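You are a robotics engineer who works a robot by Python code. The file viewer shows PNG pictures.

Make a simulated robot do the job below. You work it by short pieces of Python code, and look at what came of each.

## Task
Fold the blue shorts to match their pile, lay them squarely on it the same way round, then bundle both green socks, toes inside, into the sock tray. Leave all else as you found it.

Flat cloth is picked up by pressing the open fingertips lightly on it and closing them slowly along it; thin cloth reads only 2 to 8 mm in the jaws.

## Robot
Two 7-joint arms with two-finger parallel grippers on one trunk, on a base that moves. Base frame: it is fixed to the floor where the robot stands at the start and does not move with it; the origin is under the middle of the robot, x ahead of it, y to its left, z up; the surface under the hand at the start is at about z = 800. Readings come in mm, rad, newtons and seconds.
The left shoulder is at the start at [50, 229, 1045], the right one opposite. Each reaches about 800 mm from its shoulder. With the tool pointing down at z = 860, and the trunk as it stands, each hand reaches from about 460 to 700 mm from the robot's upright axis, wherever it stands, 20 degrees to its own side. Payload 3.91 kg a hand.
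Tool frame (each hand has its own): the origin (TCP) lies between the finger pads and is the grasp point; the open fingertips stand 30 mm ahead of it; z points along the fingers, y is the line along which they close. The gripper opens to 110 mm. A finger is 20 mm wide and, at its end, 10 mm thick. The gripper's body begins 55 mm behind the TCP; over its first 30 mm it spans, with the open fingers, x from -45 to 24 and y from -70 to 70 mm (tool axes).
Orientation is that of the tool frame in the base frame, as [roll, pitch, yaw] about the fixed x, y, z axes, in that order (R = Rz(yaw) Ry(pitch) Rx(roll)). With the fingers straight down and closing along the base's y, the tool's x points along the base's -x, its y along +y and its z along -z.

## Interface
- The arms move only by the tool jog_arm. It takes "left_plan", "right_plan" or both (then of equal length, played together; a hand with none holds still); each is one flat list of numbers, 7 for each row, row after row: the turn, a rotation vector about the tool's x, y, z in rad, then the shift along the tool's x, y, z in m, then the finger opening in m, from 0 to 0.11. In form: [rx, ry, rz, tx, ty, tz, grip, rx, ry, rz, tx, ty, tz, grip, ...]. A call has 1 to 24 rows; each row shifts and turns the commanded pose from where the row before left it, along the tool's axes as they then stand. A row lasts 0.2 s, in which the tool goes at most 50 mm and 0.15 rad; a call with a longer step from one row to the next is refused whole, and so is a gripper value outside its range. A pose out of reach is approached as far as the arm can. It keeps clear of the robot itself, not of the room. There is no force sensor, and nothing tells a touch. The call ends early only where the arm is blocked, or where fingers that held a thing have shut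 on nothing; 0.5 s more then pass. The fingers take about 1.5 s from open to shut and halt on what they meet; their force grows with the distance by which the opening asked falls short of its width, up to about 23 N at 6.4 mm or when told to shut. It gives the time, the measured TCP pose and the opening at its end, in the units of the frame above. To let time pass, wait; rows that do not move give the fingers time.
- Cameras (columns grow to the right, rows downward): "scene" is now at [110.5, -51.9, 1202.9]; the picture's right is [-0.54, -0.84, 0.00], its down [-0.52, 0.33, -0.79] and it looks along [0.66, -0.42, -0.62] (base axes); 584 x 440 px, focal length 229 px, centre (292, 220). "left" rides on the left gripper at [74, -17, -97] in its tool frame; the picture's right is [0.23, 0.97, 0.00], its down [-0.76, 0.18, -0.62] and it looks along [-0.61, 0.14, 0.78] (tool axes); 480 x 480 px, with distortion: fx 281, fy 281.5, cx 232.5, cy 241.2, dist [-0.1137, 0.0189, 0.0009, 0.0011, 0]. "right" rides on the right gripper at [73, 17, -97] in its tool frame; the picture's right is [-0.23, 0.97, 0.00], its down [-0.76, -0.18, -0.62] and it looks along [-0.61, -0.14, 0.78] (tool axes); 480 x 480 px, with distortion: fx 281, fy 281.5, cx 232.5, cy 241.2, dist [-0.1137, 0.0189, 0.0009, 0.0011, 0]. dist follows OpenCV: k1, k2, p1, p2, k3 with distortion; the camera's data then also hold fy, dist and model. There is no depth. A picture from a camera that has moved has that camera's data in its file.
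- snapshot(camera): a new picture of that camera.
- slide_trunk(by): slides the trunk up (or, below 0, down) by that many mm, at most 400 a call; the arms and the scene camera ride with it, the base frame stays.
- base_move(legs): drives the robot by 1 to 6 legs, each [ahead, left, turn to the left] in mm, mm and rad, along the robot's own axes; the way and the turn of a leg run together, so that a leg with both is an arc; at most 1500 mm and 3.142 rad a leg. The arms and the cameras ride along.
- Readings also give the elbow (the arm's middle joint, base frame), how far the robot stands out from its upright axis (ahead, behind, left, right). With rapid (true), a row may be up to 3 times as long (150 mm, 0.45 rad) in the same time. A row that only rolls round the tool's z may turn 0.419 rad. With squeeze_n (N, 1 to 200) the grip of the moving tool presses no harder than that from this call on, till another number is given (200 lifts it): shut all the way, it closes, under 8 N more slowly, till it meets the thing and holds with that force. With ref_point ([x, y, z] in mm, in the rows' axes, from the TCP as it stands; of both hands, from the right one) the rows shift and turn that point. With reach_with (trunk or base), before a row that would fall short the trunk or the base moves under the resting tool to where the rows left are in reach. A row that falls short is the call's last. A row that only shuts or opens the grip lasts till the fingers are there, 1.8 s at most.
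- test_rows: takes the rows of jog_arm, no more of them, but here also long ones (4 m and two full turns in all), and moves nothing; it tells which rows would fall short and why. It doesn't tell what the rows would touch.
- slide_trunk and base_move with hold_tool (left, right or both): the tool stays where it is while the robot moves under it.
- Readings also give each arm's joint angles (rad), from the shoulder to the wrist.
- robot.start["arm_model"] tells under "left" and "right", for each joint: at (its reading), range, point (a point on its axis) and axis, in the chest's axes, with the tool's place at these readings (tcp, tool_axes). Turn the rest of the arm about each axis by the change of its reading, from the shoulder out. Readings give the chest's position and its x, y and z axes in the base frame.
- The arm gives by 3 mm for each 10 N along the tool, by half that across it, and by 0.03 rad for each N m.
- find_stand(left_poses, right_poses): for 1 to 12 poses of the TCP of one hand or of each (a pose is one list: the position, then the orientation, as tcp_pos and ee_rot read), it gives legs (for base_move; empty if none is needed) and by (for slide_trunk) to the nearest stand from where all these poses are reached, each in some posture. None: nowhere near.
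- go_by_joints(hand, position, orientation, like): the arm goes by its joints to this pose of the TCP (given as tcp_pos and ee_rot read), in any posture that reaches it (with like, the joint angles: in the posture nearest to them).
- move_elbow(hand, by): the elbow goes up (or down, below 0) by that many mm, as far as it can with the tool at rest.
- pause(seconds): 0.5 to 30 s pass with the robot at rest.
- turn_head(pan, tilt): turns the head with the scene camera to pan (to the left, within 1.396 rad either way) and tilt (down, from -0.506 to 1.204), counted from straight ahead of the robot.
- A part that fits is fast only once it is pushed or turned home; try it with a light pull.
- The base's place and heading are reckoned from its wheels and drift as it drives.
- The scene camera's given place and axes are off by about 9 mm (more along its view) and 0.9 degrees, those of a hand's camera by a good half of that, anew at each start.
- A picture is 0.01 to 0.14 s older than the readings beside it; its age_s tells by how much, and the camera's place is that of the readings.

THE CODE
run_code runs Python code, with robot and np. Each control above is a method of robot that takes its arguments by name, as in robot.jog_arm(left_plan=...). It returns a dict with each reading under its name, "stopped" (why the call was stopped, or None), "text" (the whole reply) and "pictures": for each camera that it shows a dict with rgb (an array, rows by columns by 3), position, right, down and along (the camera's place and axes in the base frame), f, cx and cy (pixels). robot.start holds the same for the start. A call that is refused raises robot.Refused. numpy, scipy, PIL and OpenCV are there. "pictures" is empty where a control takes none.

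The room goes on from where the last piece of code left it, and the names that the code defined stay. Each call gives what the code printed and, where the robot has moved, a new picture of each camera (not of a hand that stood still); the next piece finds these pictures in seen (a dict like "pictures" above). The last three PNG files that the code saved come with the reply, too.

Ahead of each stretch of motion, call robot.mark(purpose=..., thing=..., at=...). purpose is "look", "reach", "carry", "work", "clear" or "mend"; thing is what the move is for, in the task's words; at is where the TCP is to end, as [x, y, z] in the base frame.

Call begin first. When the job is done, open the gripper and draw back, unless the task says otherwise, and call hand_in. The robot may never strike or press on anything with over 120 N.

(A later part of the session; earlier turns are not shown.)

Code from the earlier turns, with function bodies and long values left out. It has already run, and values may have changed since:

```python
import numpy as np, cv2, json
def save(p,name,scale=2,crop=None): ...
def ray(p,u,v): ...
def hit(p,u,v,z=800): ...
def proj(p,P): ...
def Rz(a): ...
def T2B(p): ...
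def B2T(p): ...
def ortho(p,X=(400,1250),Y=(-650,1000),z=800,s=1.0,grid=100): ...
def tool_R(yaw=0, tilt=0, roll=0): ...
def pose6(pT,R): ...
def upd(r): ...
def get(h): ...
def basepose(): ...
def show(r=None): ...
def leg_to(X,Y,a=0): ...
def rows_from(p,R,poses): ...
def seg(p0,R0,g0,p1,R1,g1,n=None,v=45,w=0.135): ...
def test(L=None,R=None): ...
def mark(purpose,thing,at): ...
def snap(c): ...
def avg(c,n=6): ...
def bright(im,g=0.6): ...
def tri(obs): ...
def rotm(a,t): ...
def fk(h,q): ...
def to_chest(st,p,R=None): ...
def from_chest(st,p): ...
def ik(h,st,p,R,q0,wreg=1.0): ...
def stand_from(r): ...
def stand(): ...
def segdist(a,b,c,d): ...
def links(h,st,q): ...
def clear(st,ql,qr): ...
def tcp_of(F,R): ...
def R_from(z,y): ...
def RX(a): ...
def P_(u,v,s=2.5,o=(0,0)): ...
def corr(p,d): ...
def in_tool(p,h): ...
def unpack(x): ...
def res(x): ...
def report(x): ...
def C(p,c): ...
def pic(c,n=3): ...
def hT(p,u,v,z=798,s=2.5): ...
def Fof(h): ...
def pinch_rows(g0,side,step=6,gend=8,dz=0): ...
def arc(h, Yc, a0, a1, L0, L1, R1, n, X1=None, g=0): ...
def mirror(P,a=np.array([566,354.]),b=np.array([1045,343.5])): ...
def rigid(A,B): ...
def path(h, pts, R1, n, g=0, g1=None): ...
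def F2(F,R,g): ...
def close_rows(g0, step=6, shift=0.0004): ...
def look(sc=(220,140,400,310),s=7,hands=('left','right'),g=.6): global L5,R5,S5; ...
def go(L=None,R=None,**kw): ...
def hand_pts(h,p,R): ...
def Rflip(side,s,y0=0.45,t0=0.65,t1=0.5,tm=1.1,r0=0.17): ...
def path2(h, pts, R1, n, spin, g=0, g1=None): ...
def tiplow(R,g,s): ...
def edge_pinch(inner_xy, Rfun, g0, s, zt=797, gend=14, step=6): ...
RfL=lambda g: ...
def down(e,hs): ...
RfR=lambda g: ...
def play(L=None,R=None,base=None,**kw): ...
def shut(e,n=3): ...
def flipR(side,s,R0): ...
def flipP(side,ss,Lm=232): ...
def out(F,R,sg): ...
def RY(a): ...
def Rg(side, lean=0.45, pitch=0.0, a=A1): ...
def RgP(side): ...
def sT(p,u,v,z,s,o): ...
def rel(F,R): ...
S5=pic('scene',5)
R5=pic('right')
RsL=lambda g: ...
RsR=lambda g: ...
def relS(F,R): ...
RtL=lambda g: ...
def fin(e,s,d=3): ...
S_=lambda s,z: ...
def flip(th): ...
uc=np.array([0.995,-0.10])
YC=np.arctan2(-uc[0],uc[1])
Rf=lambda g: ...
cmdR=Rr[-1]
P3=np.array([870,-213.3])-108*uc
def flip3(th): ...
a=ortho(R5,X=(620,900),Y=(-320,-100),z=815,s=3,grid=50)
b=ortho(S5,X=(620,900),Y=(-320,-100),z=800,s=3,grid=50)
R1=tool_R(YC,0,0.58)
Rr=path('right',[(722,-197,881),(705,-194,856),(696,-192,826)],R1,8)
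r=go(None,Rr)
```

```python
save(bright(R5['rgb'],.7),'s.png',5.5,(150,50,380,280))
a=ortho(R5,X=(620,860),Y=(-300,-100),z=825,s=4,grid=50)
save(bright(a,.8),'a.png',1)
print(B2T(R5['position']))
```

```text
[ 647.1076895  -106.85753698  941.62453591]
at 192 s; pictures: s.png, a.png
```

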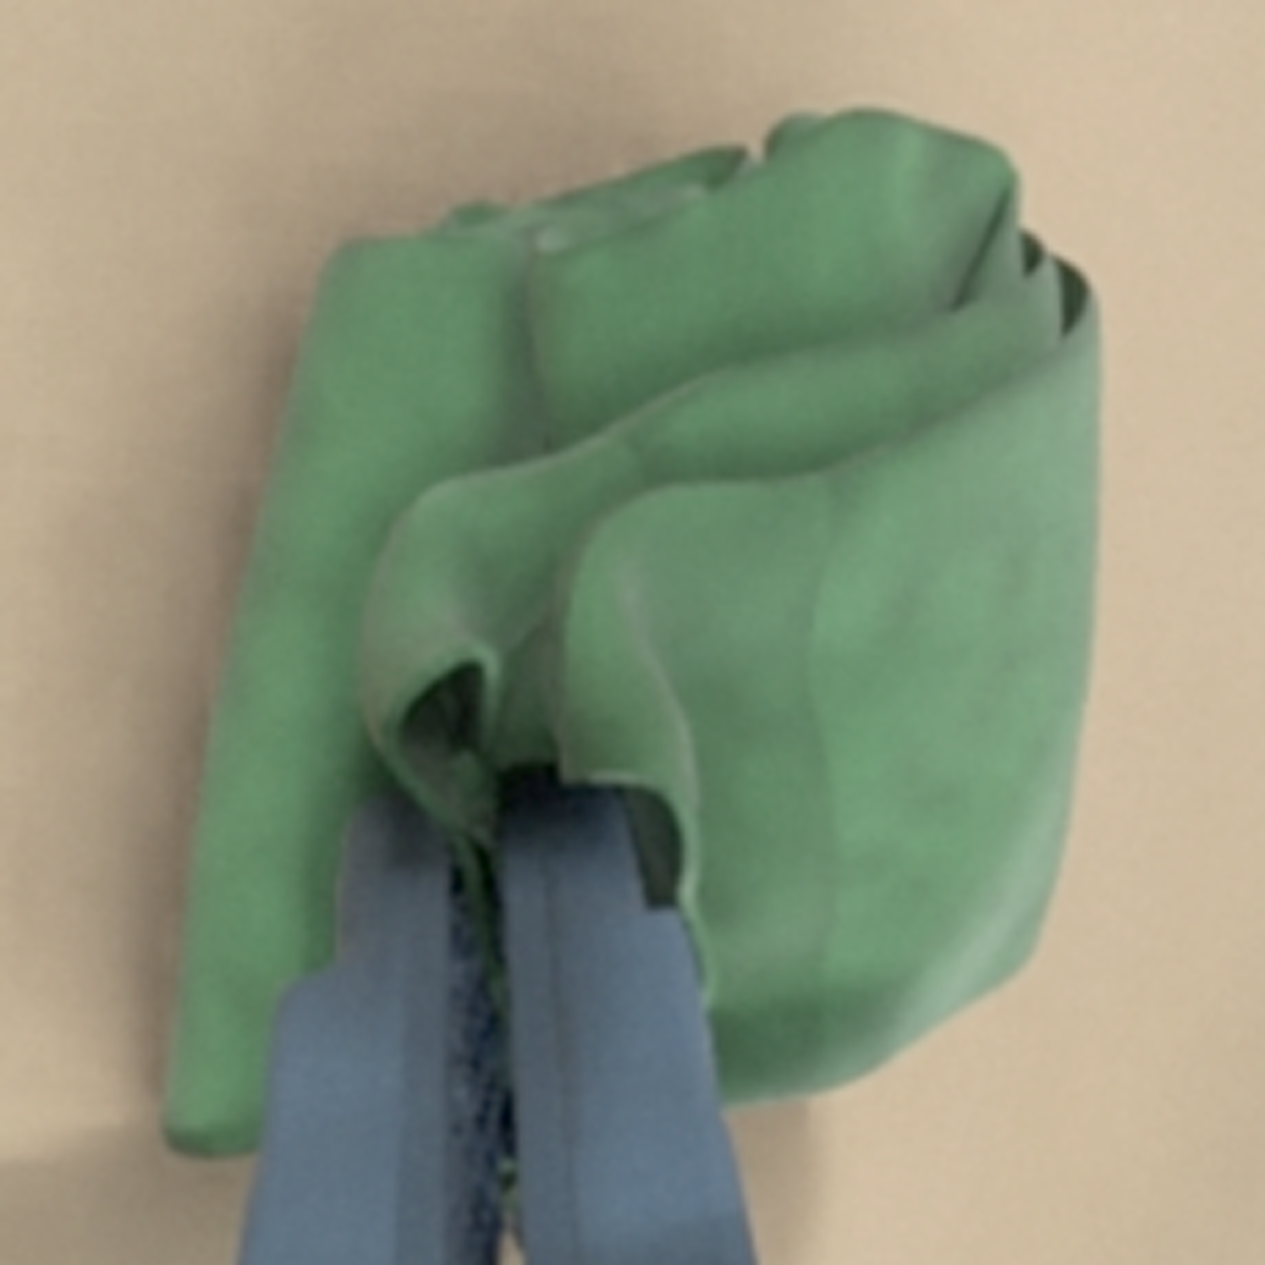

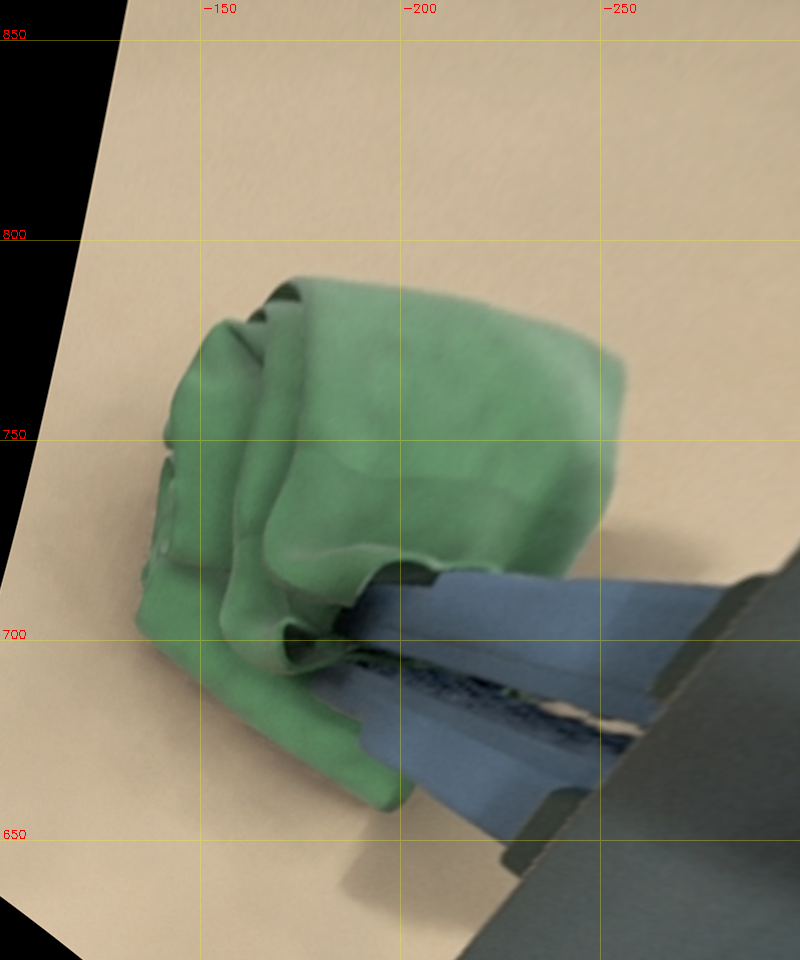

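```python
p,R=get('right'); F0=Fof('right')
Rr=[F2(F0+[0,0,-1],R,12),F2(F0+[0,0,-1],R,14),F2(F0+[0,0,-1],R,14),F2(F0+[-8,1,7],tool_R(YC,0,0.54),14),F2(F0+[-17,2,19],tool_R(YC,0,0.47),14),F2(F0+[-20,2,35],tool_R(YC,0,0.38),20)]
e=F2(np.array([725,-198,888.]),tool_R(YC,0,0),100)
Rr+=[F2(F0+[-14,1,50],tool_R(YC,0,0.28),34)]
Rr+=seg(Rr[-1][0],Rr[-1][1],34,e[0],e[1],100,5)
print(test(None,Rr))
mark('clear','green socks',Rr[-1][0])
r=go(None,Rr)
look((320,160,500,310),7,g=.75)
```

```text
every row is in reach
left [631.3 151.7 927.9] z [ 0.02 -0.1  -0.99] y [ 0.97  0.23 -0.  ] gap 44.6 q [2.175, 0.574, -2.058, 1.733, 2.119, -1.3, -0.691]
right [ 725.  -198.7  918.2] z [-0.    0.01 -1.  ] y [ 1.  -0.1 -0. ] gap 100.5 q [1.564, 0.923, -1.271, 1.887, -1.475, 1.848, -0.168]
base [ 240.039 -114.227    0.33 ] chest z 1018.5 t 194.5
F [632.  148.7 898.1] [ 724.9 -198.6  888.2]
at 194 s; pictures: scene, right, a.png, s.png
```

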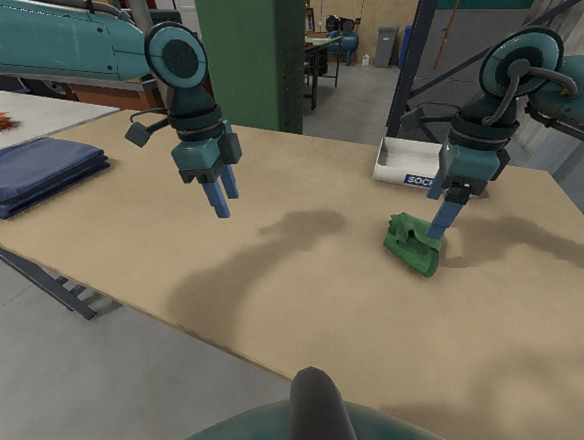

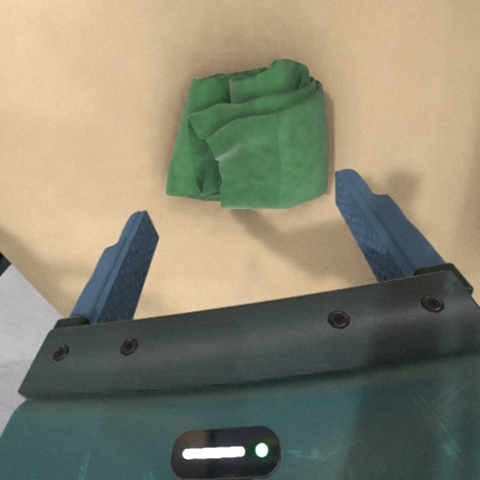

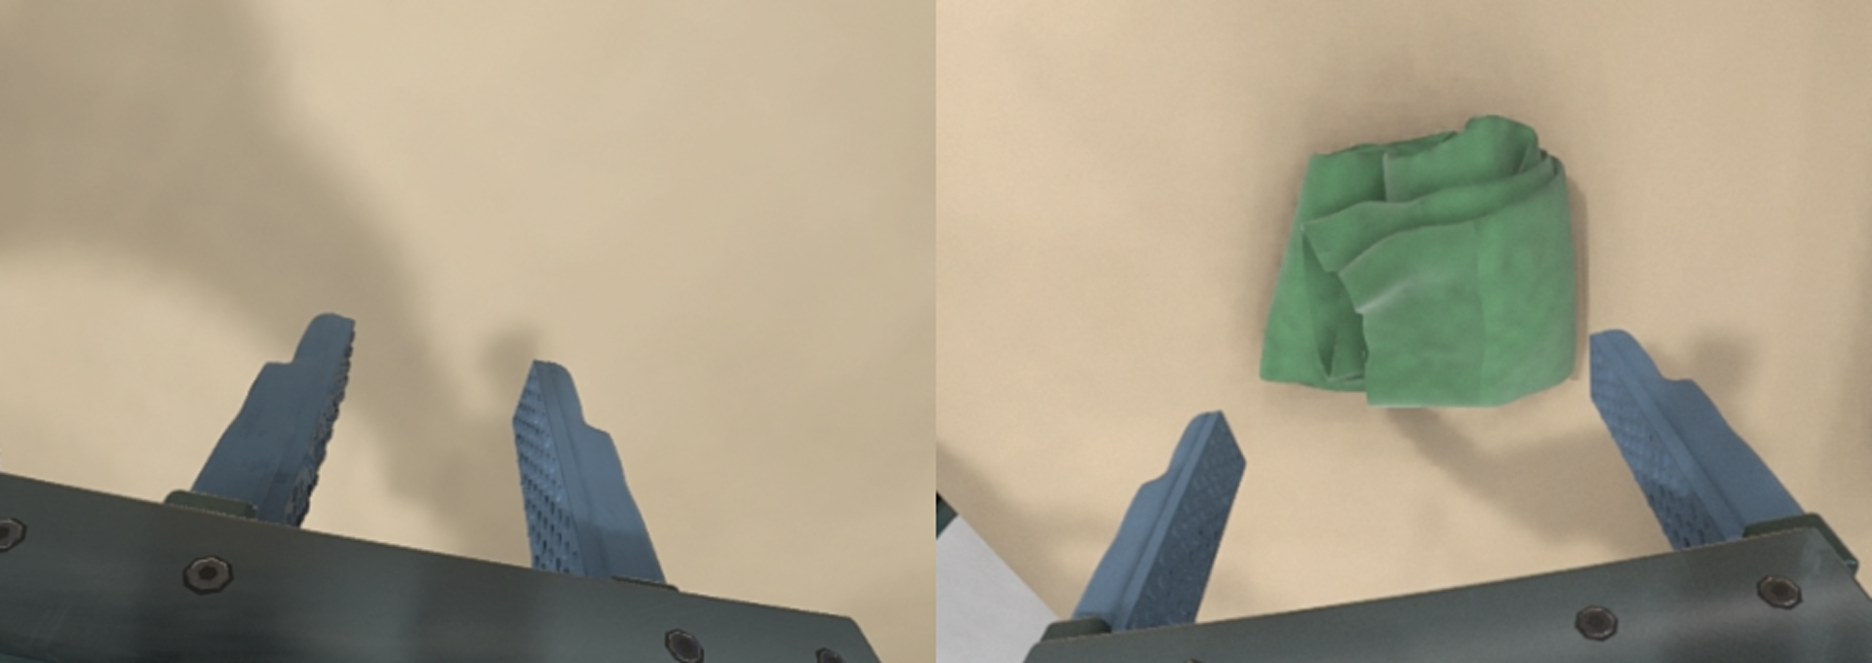

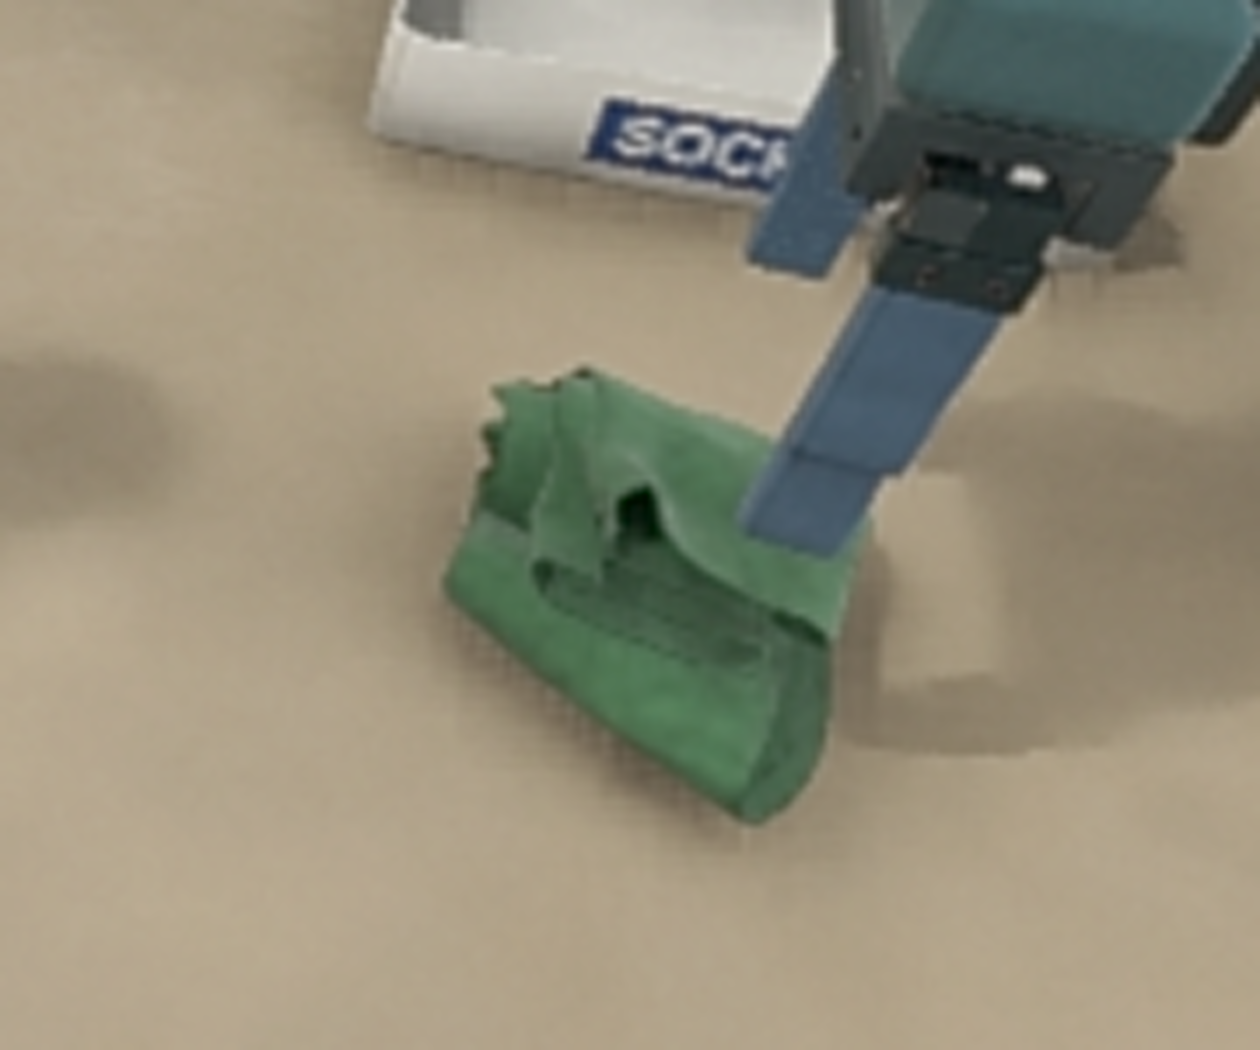

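```python
save(bright(R5['rgb'],.7),'s.png',6,(150,40,350,230))
a=ortho(R5,X=(620,860),Y=(-300,-100),z=815,s=4,grid=50); b=ortho(S5,X=(620,860),Y=(-300,-100),z=810,s=4,grid=50)
save(np.hstack([bright(a,.8),bright(b,.8)]),'a.png',1)
print(B2T(R5['position']))
```

```text
[ 748.3887073  -122.34043487 1017.54379983]
at 194 s; pictures: s.png, a.png
```

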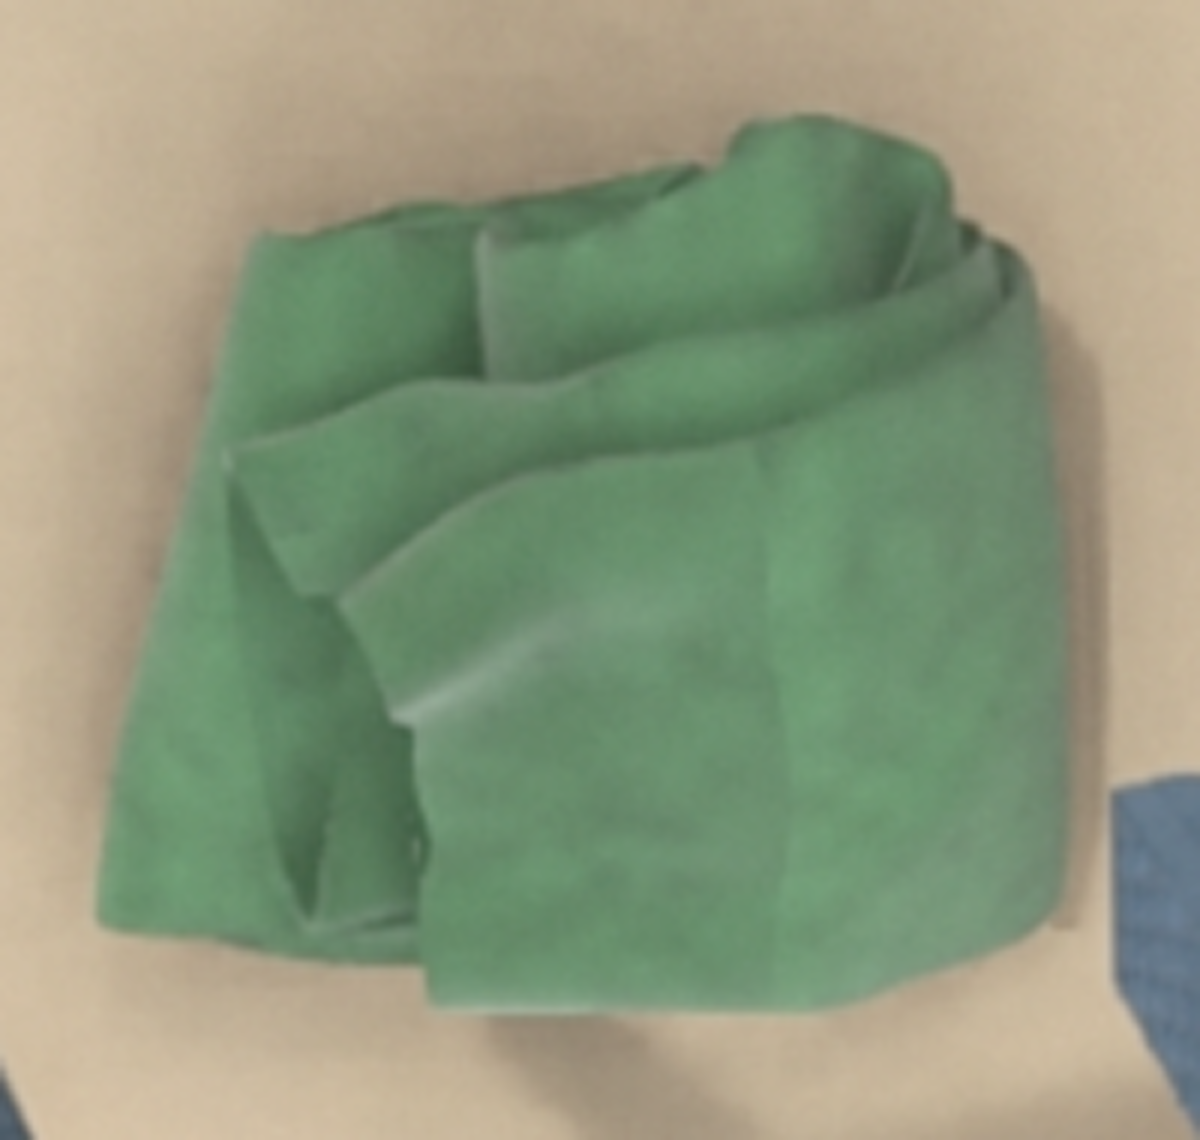

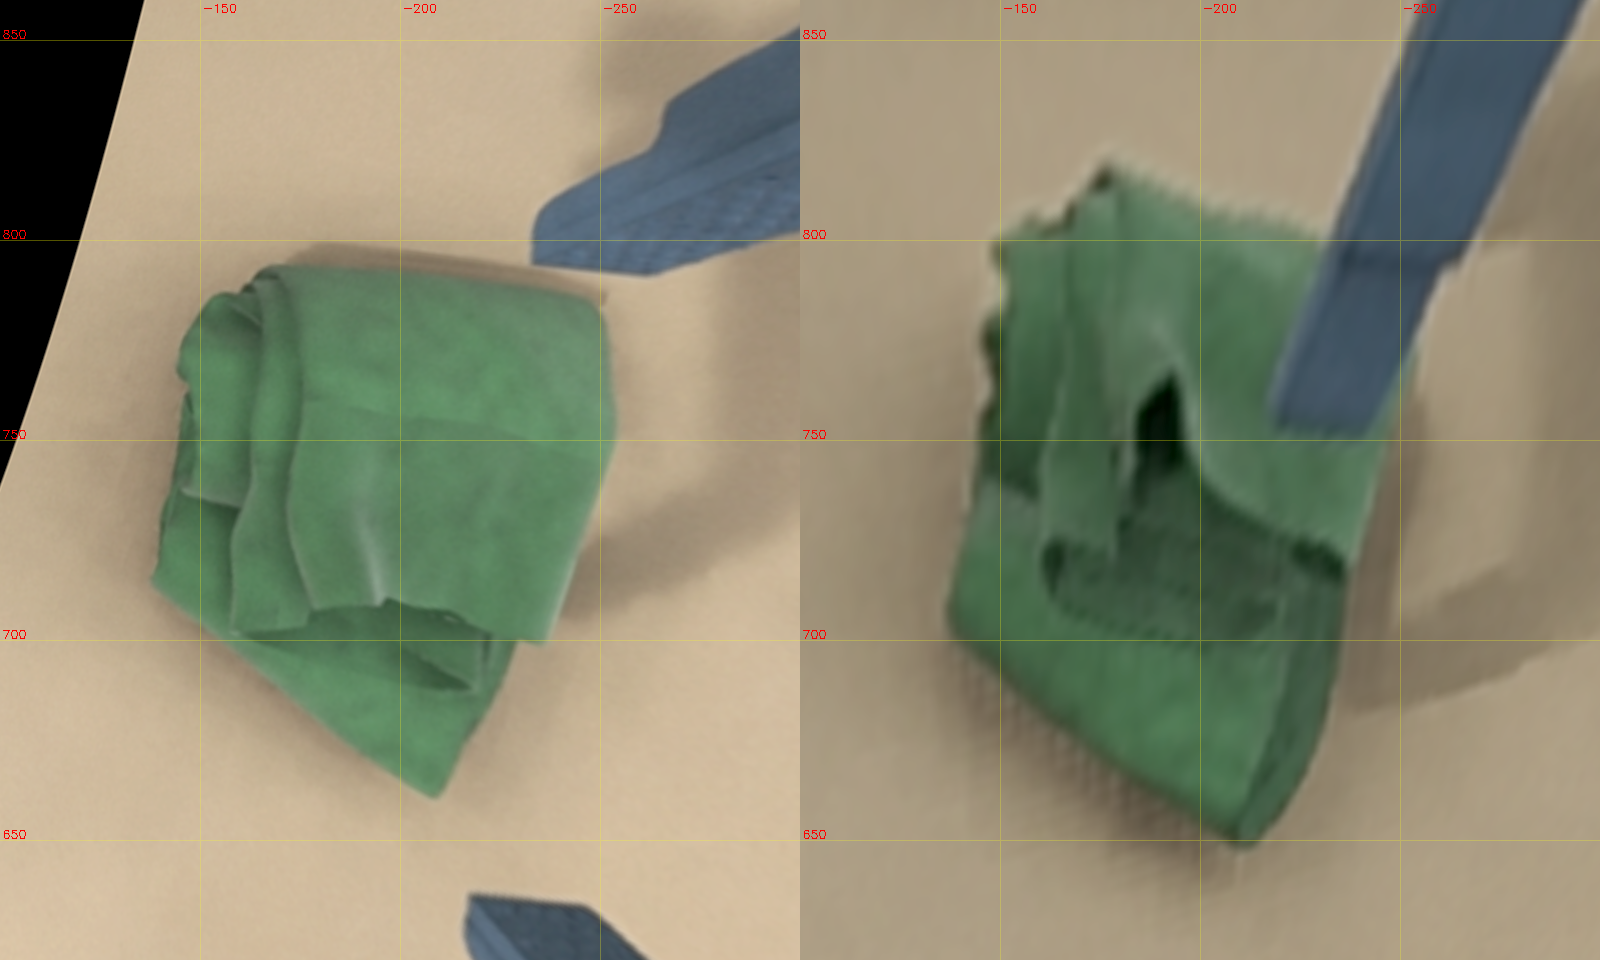

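```python
Rf=lambda g: tool_R(YC,0,np.arcsin(9.5/(max(g,30)+10)))
ER=edge_pinch(np.array([725.,-201.5]),Rf,76,-1,zt=795.5,gend=24,step=6.5)
for e in ER: print(e[0].round(1),e[2],(e[0]+30*e[1][:,2]).round(1))
p,R=get('right'); top=down(ER[0],[42])[0]
Rr=seg(p,R,100,top[0],top[1],76,3)+down(ER[0],[26,12,4,0])+ER+fin(ER[-1],-1,d=5)
print(test(None,Rr))
# reach at the tray
for X,roll in((1020,0.33),(1020,0.28),(1030,0.38)):
    e=F2(np.array([X,-238,815.]),tool_R(YC,0,roll),0); print(X,roll,test(None,[e])[:200])
```

```text
[ 684.1 -197.4  830.4] 76.0 [ 687.4 -197.7  800.6]
[ 687.1 -197.7  830.4] 69.5 [ 690.7 -198.   800.6]
[ 690.  -198.   830.4] 63.0 [ 693.9 -198.4  800.6]
[ 692.9 -198.3  830.4] 56.5 [ 697.2 -198.7  800.7]
[ 695.7 -198.6  830.3] 50.0 [ 700.4 -199.   800.7]
[ 698.4 -198.8  830.3] 43.5 [ 703.7 -199.4  800.8]
[ 700.9 -199.1  830.2] 37.0 [ 707.  -199.7  800.9]
[ 703.2 -199.3  830.1] 30.5 [ 710.2 -200.   801. ]
[ 706.3 -199.6  829.4] 24.0 [ 713.4 -200.3  800.2]
every row is in reach
1020 0.33 every row is in reach
1020 0.28 every row is in reach
1030 0.38 every row is in reach
at 194 s; pictures: scene
```

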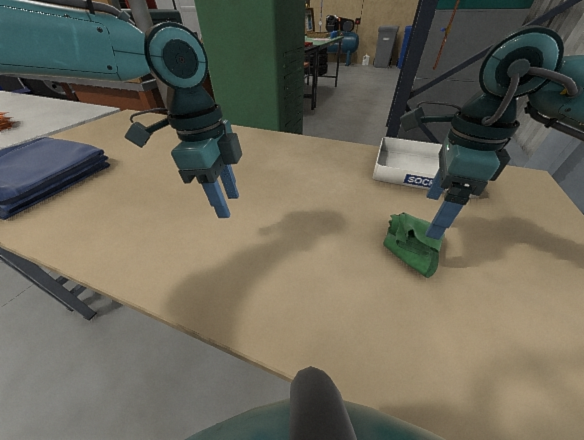

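```python
mark('reach','green socks',Rr[-1][0])
r=go(None,Rr); cmdR=Rr[-1]
look((320,160,500,310),7,g=.75)
```

```text
left [630.5 151.7 928.3] z [ 0.03 -0.1  -0.99] y [0.97 0.23 0.  ] gap 44.6 q [2.175, 0.574, -2.058, 1.733, 2.117, -1.3, -0.691]
right [ 710.5 -199.8  836. ] z [ 0.25 -0.03 -0.97] y [ 0.96 -0.1   0.25] gap 11.5 q [1.428, 0.998, -1.405, 2.161, -1.866, 1.653, -0.01]
base [ 240.039 -114.227    0.33 ] chest z 1018.6 t 198.8
F [631.3 148.6 898.5] [ 718.1 -200.5  807. ]
at 199 s; pictures: scene, right, a.png, s.png
```

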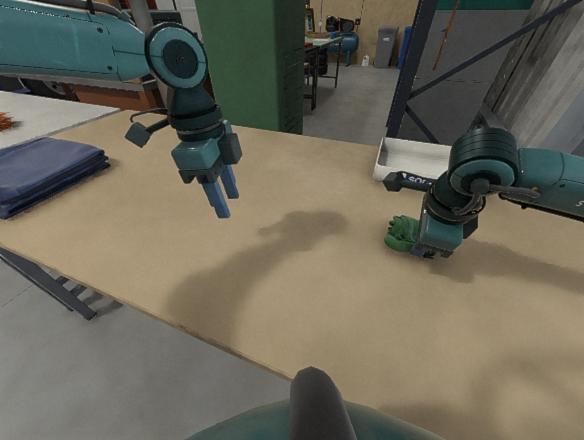

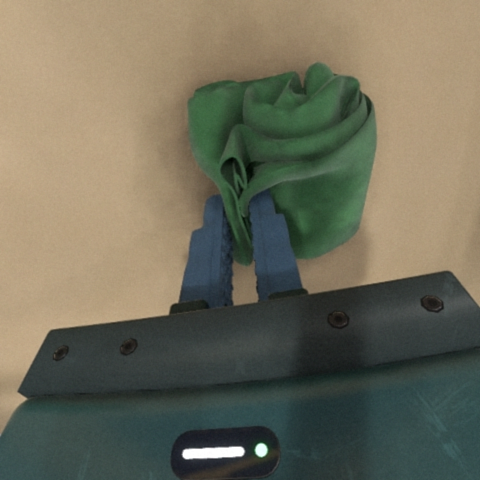

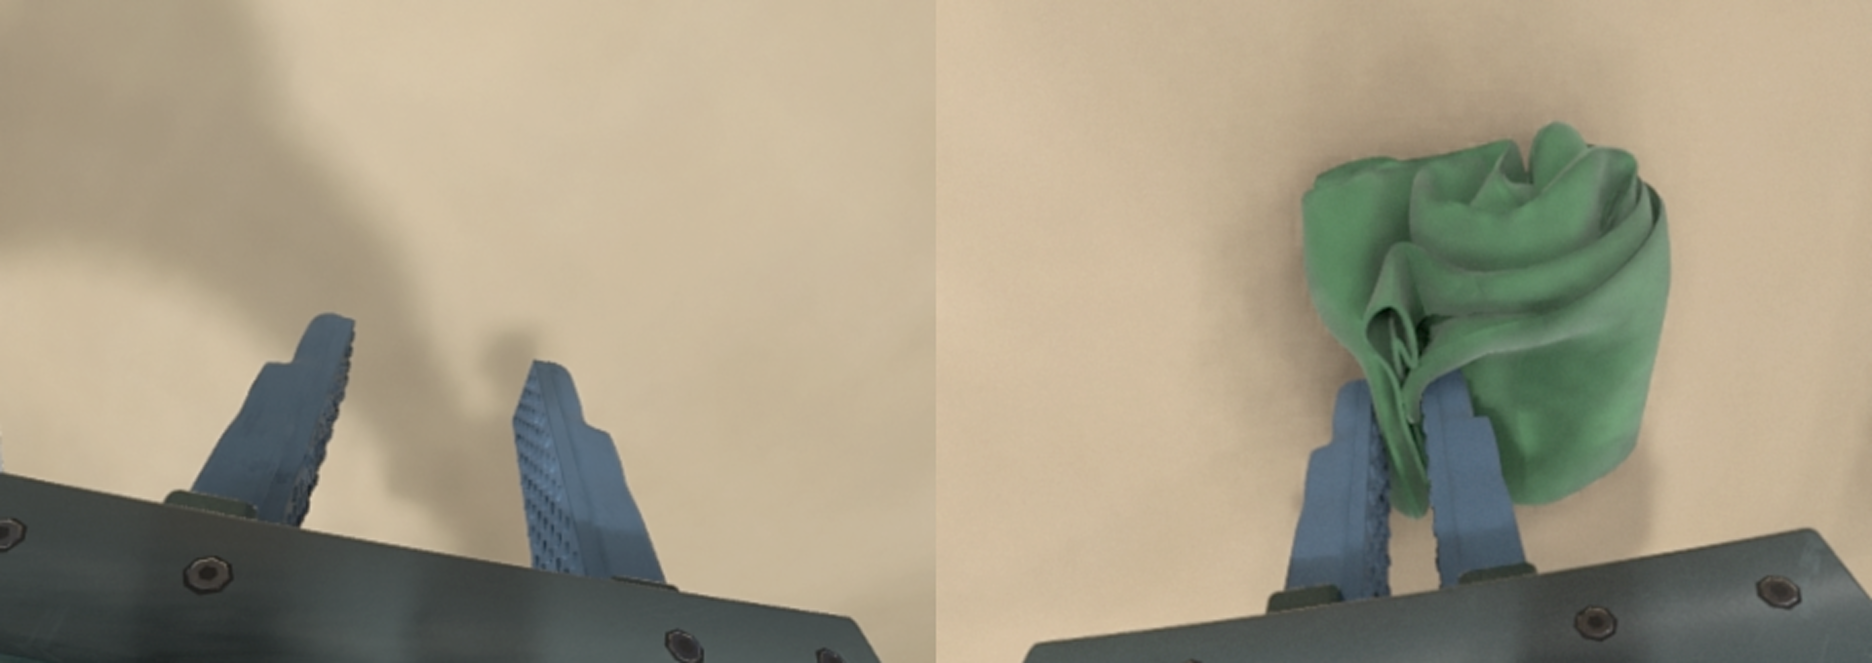

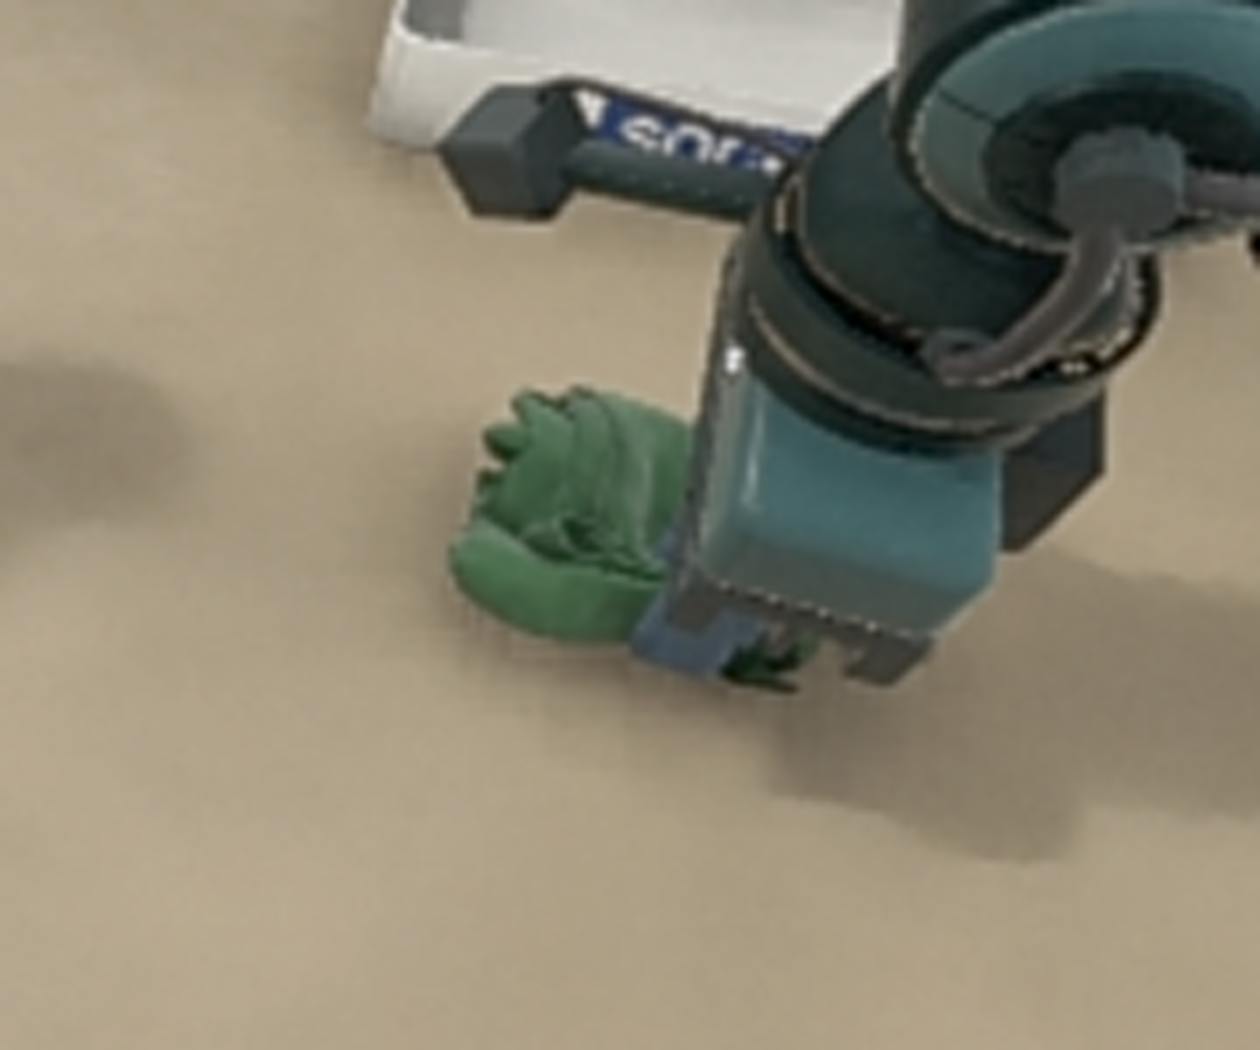

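```python
R1=tool_R(YC,0,0.36)
Rr=path('right',[(722,-201,830),(750,-205,885),(850,-218,935)],R1,10)
print(test(None,Rr))
mark('carry','green socks',tcp_of(np.array([1020,-238,815.]),R1))
r=play(None,Rr,base={'right':cmdR[:2]}); show(r); print(Fof('right'))
look((340,100,520,270),7,g=.75)
```

```text
every row is in reach
left [631.6 151.6 928.1] z [ 0.02 -0.1  -0.99] y [ 0.97  0.23 -0.  ] gap 44.6 q [2.175, 0.574, -2.058, 1.733, 2.119, -1.3, -0.691]
right [ 839.7 -217.4  962.7] z [ 0.35 -0.04 -0.94] y [ 0.93 -0.09  0.35] gap 10.6 q [1.651, 0.873, -1.293, 1.665, -1.833, 1.775, -0.426]
base [ 240.039 -114.227    0.33 ] chest z 1018.5 t 201.7
[ 850.20827548 -218.6461031   934.61948068]
at 203 s; pictures: scene, right, a.png, s.png
```

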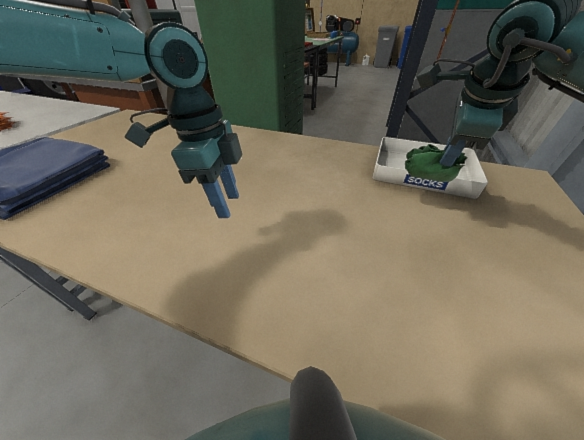

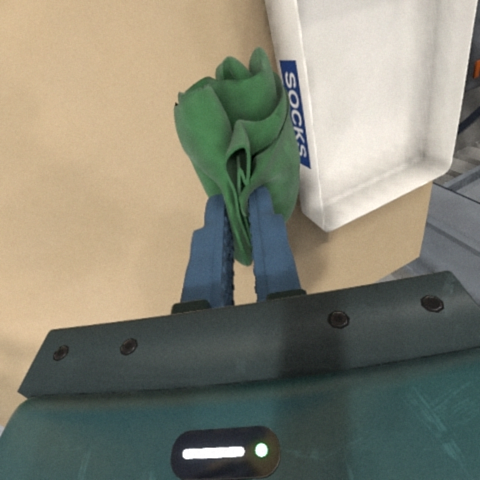

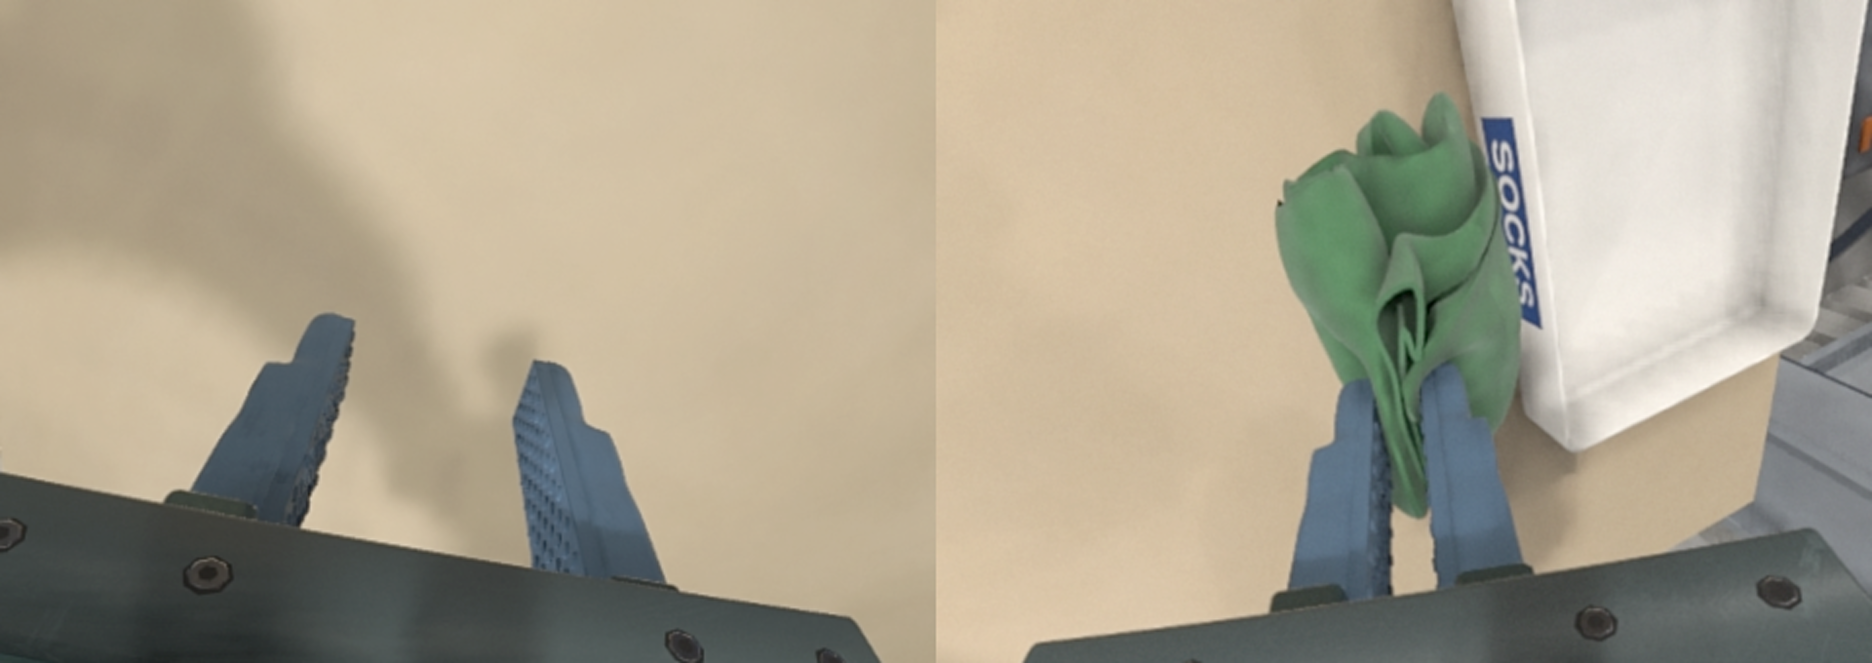

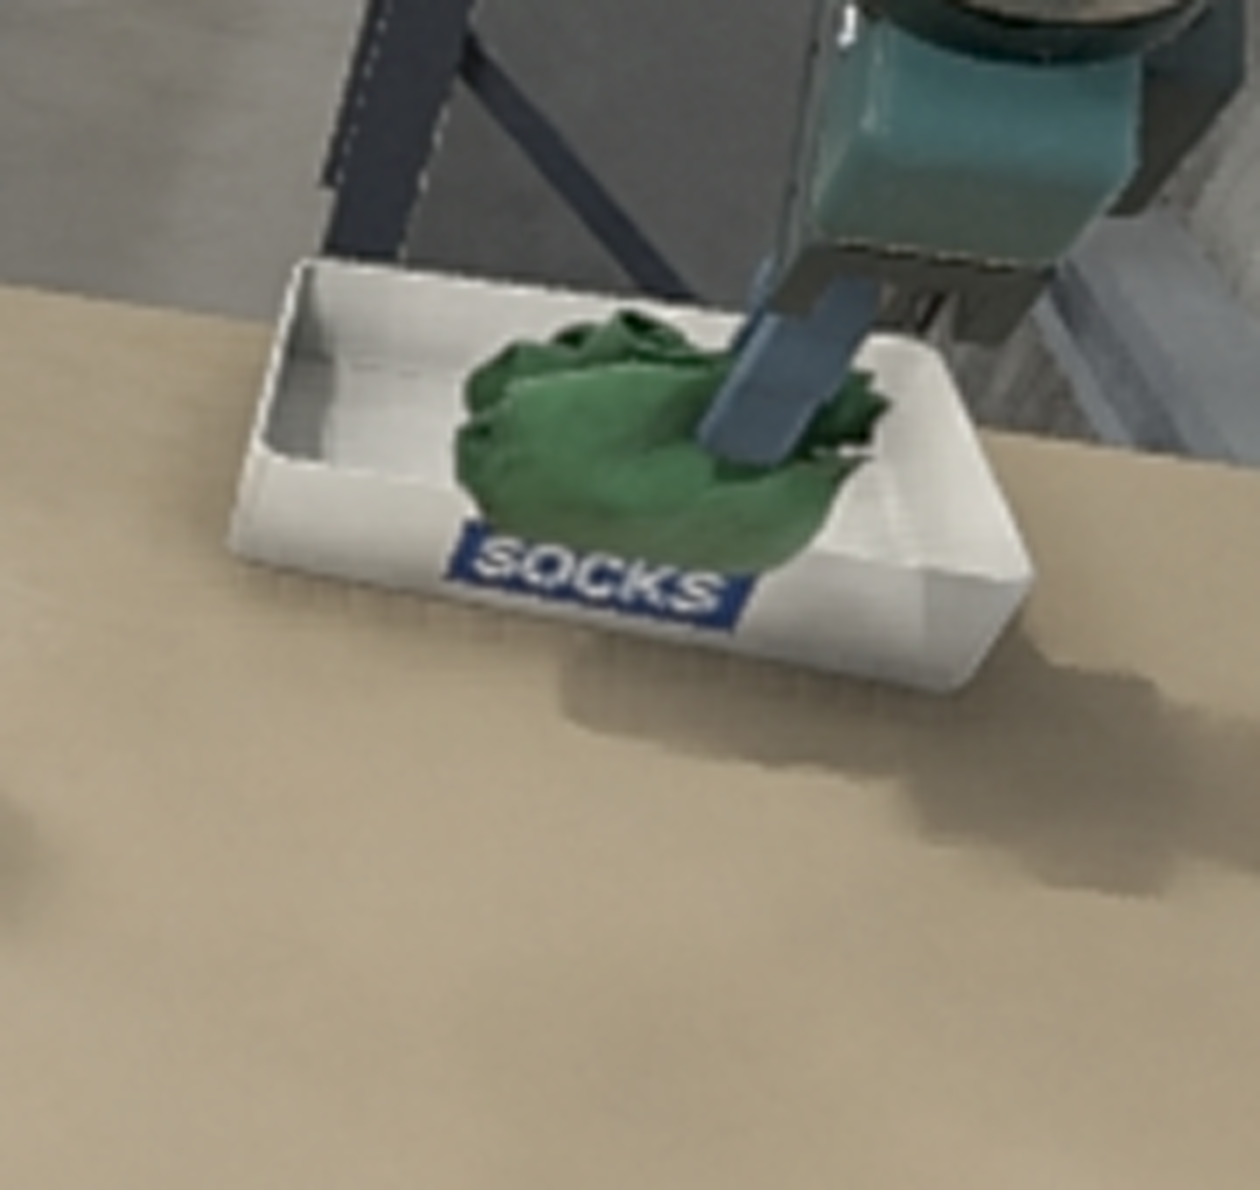

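```python
a=ortho(R5,X=(880,1200),Y=(-420,-60),z=800,s=2.5,grid=50); b=ortho(R5,X=(880,1200),Y=(-420,-60),z=848,s=2.5,grid=50)
save(np.hstack([bright(a,1.2),bright(b,1.2)]),'a.png',1)
print(B2T(R5['position']))
for z in (840,845,850,855):
    print(z,B2T(hit(R5,326.5,231,z)).round(0),B2T(hit(S5,340+1032/7,100+578/7,z)).round(0))
for z in (870,880,890,900): print(z,B2T(hit(S5,340+690/7,100+570/7,z)).round(0))
```

```text
[ 827.47088531 -136.47020351 1059.85388328]
840 [ 957. -363.  840.] [ 957. -361.  840.]
845 [ 954. -358.  845.] [ 947. -356.  845.]
850 [ 951. -353.  850.] [ 938. -351.  850.]
855 [ 948. -348.  855.] [ 928. -346.  855.]
870 [ 872. -232.  870.]
880 [ 854. -226.  880.]
890 [ 836. -220.  890.]
900 [ 817. -215.  900.]
at 203 s; pictures: a.png
```

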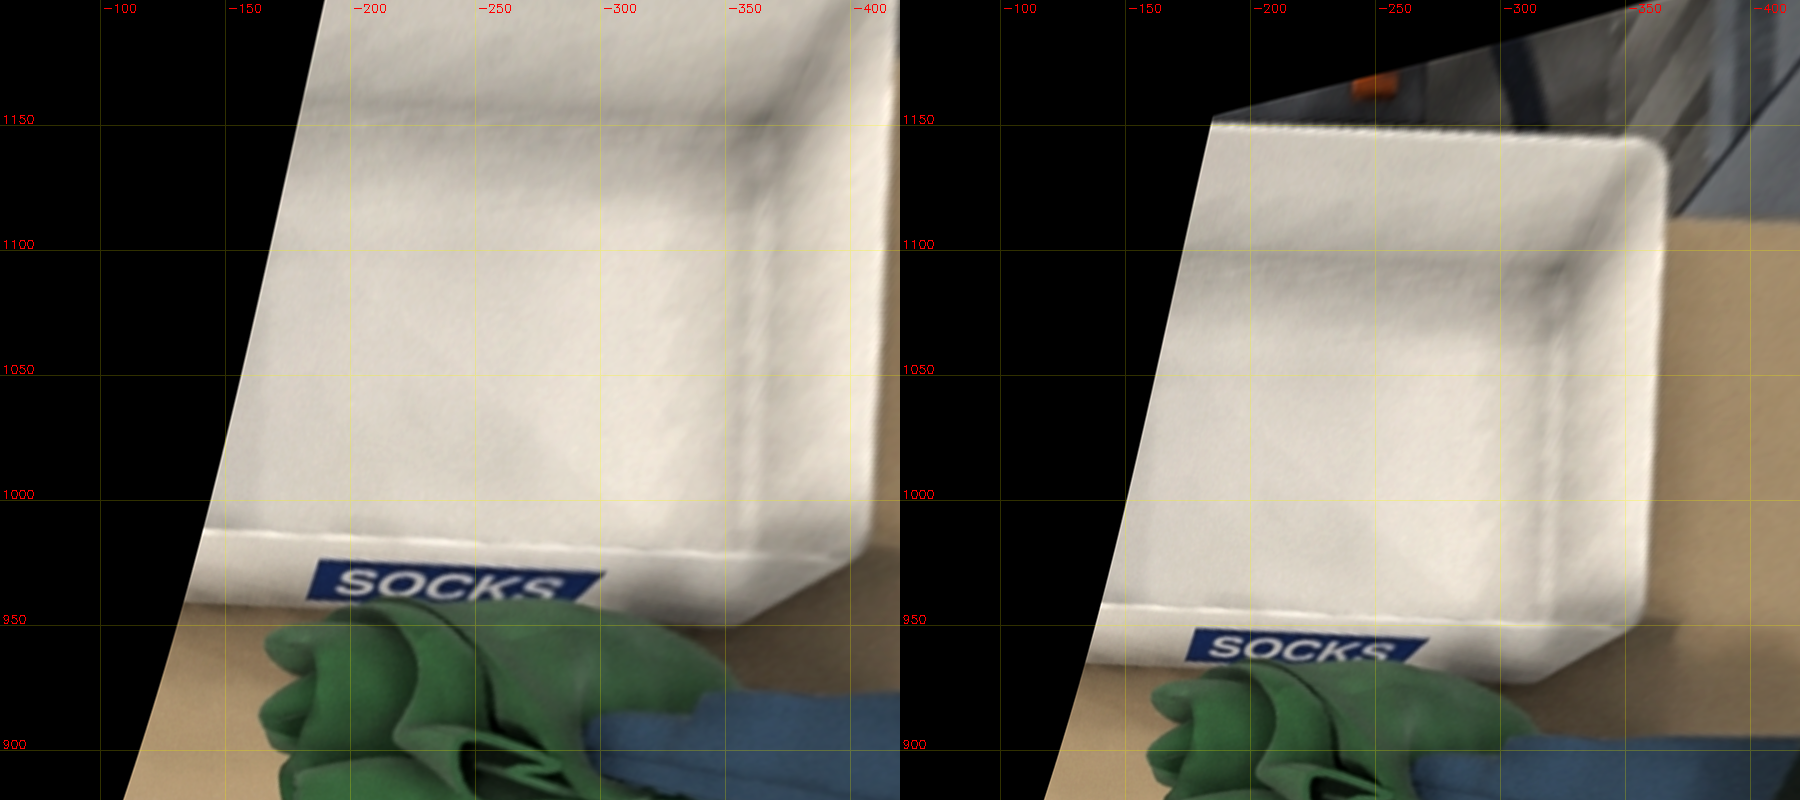

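```python
Ra=tool_R(YC+0.05,0,0.5); Rb=tool_R(YC+0.05,0,0.36)
A=path('right',[(930,-228,940),(1005,-238,930),(1046,-242,900),(1052,-243,874)],Ra,9)
from scipy.interpolate import PchipInterpolator
P=np.array([(1052,-243,874),(1044,-243,852),(1031,-242,830),(1023,-241,816.)]); fP=PchipInterpolator([0,.33,.67,1],P)
Bp=[F2(fP(t),tool_R(YC+0.05,0,0.5-0.14*t),0) for t in (0.2,0.4,0.58,0.75,0.9,1)]
Rr=A+Bp
print(test(None,Rr))
mark('carry','green socks',Rr[-1][0])
r=go(None,Rr)
look((340,100,520,270),7,g=.9)
```

```text
every row is in reach
left [631.2 151.7 928.1] z [ 0.02 -0.1  -0.99] y [ 0.97  0.23 -0.  ] gap 44.6 q [2.175, 0.574, -2.058, 1.733, 2.117, -1.3, -0.691]
right [1013.1 -240.1  845.8] z [ 0.36 -0.01 -0.93] y [ 0.93 -0.06  0.36] gap 10.6 q [1.501, 0.529, -1.342, 0.691, -1.941, 1.33, -1.021]
base [ 240.039 -114.227    0.33 ] chest z 1018.6 t 206.0
F [632.  148.6 898.3] [1023.8 -240.6  817.8]
at 206 s; pictures: scene, right, a.png, s.png
```

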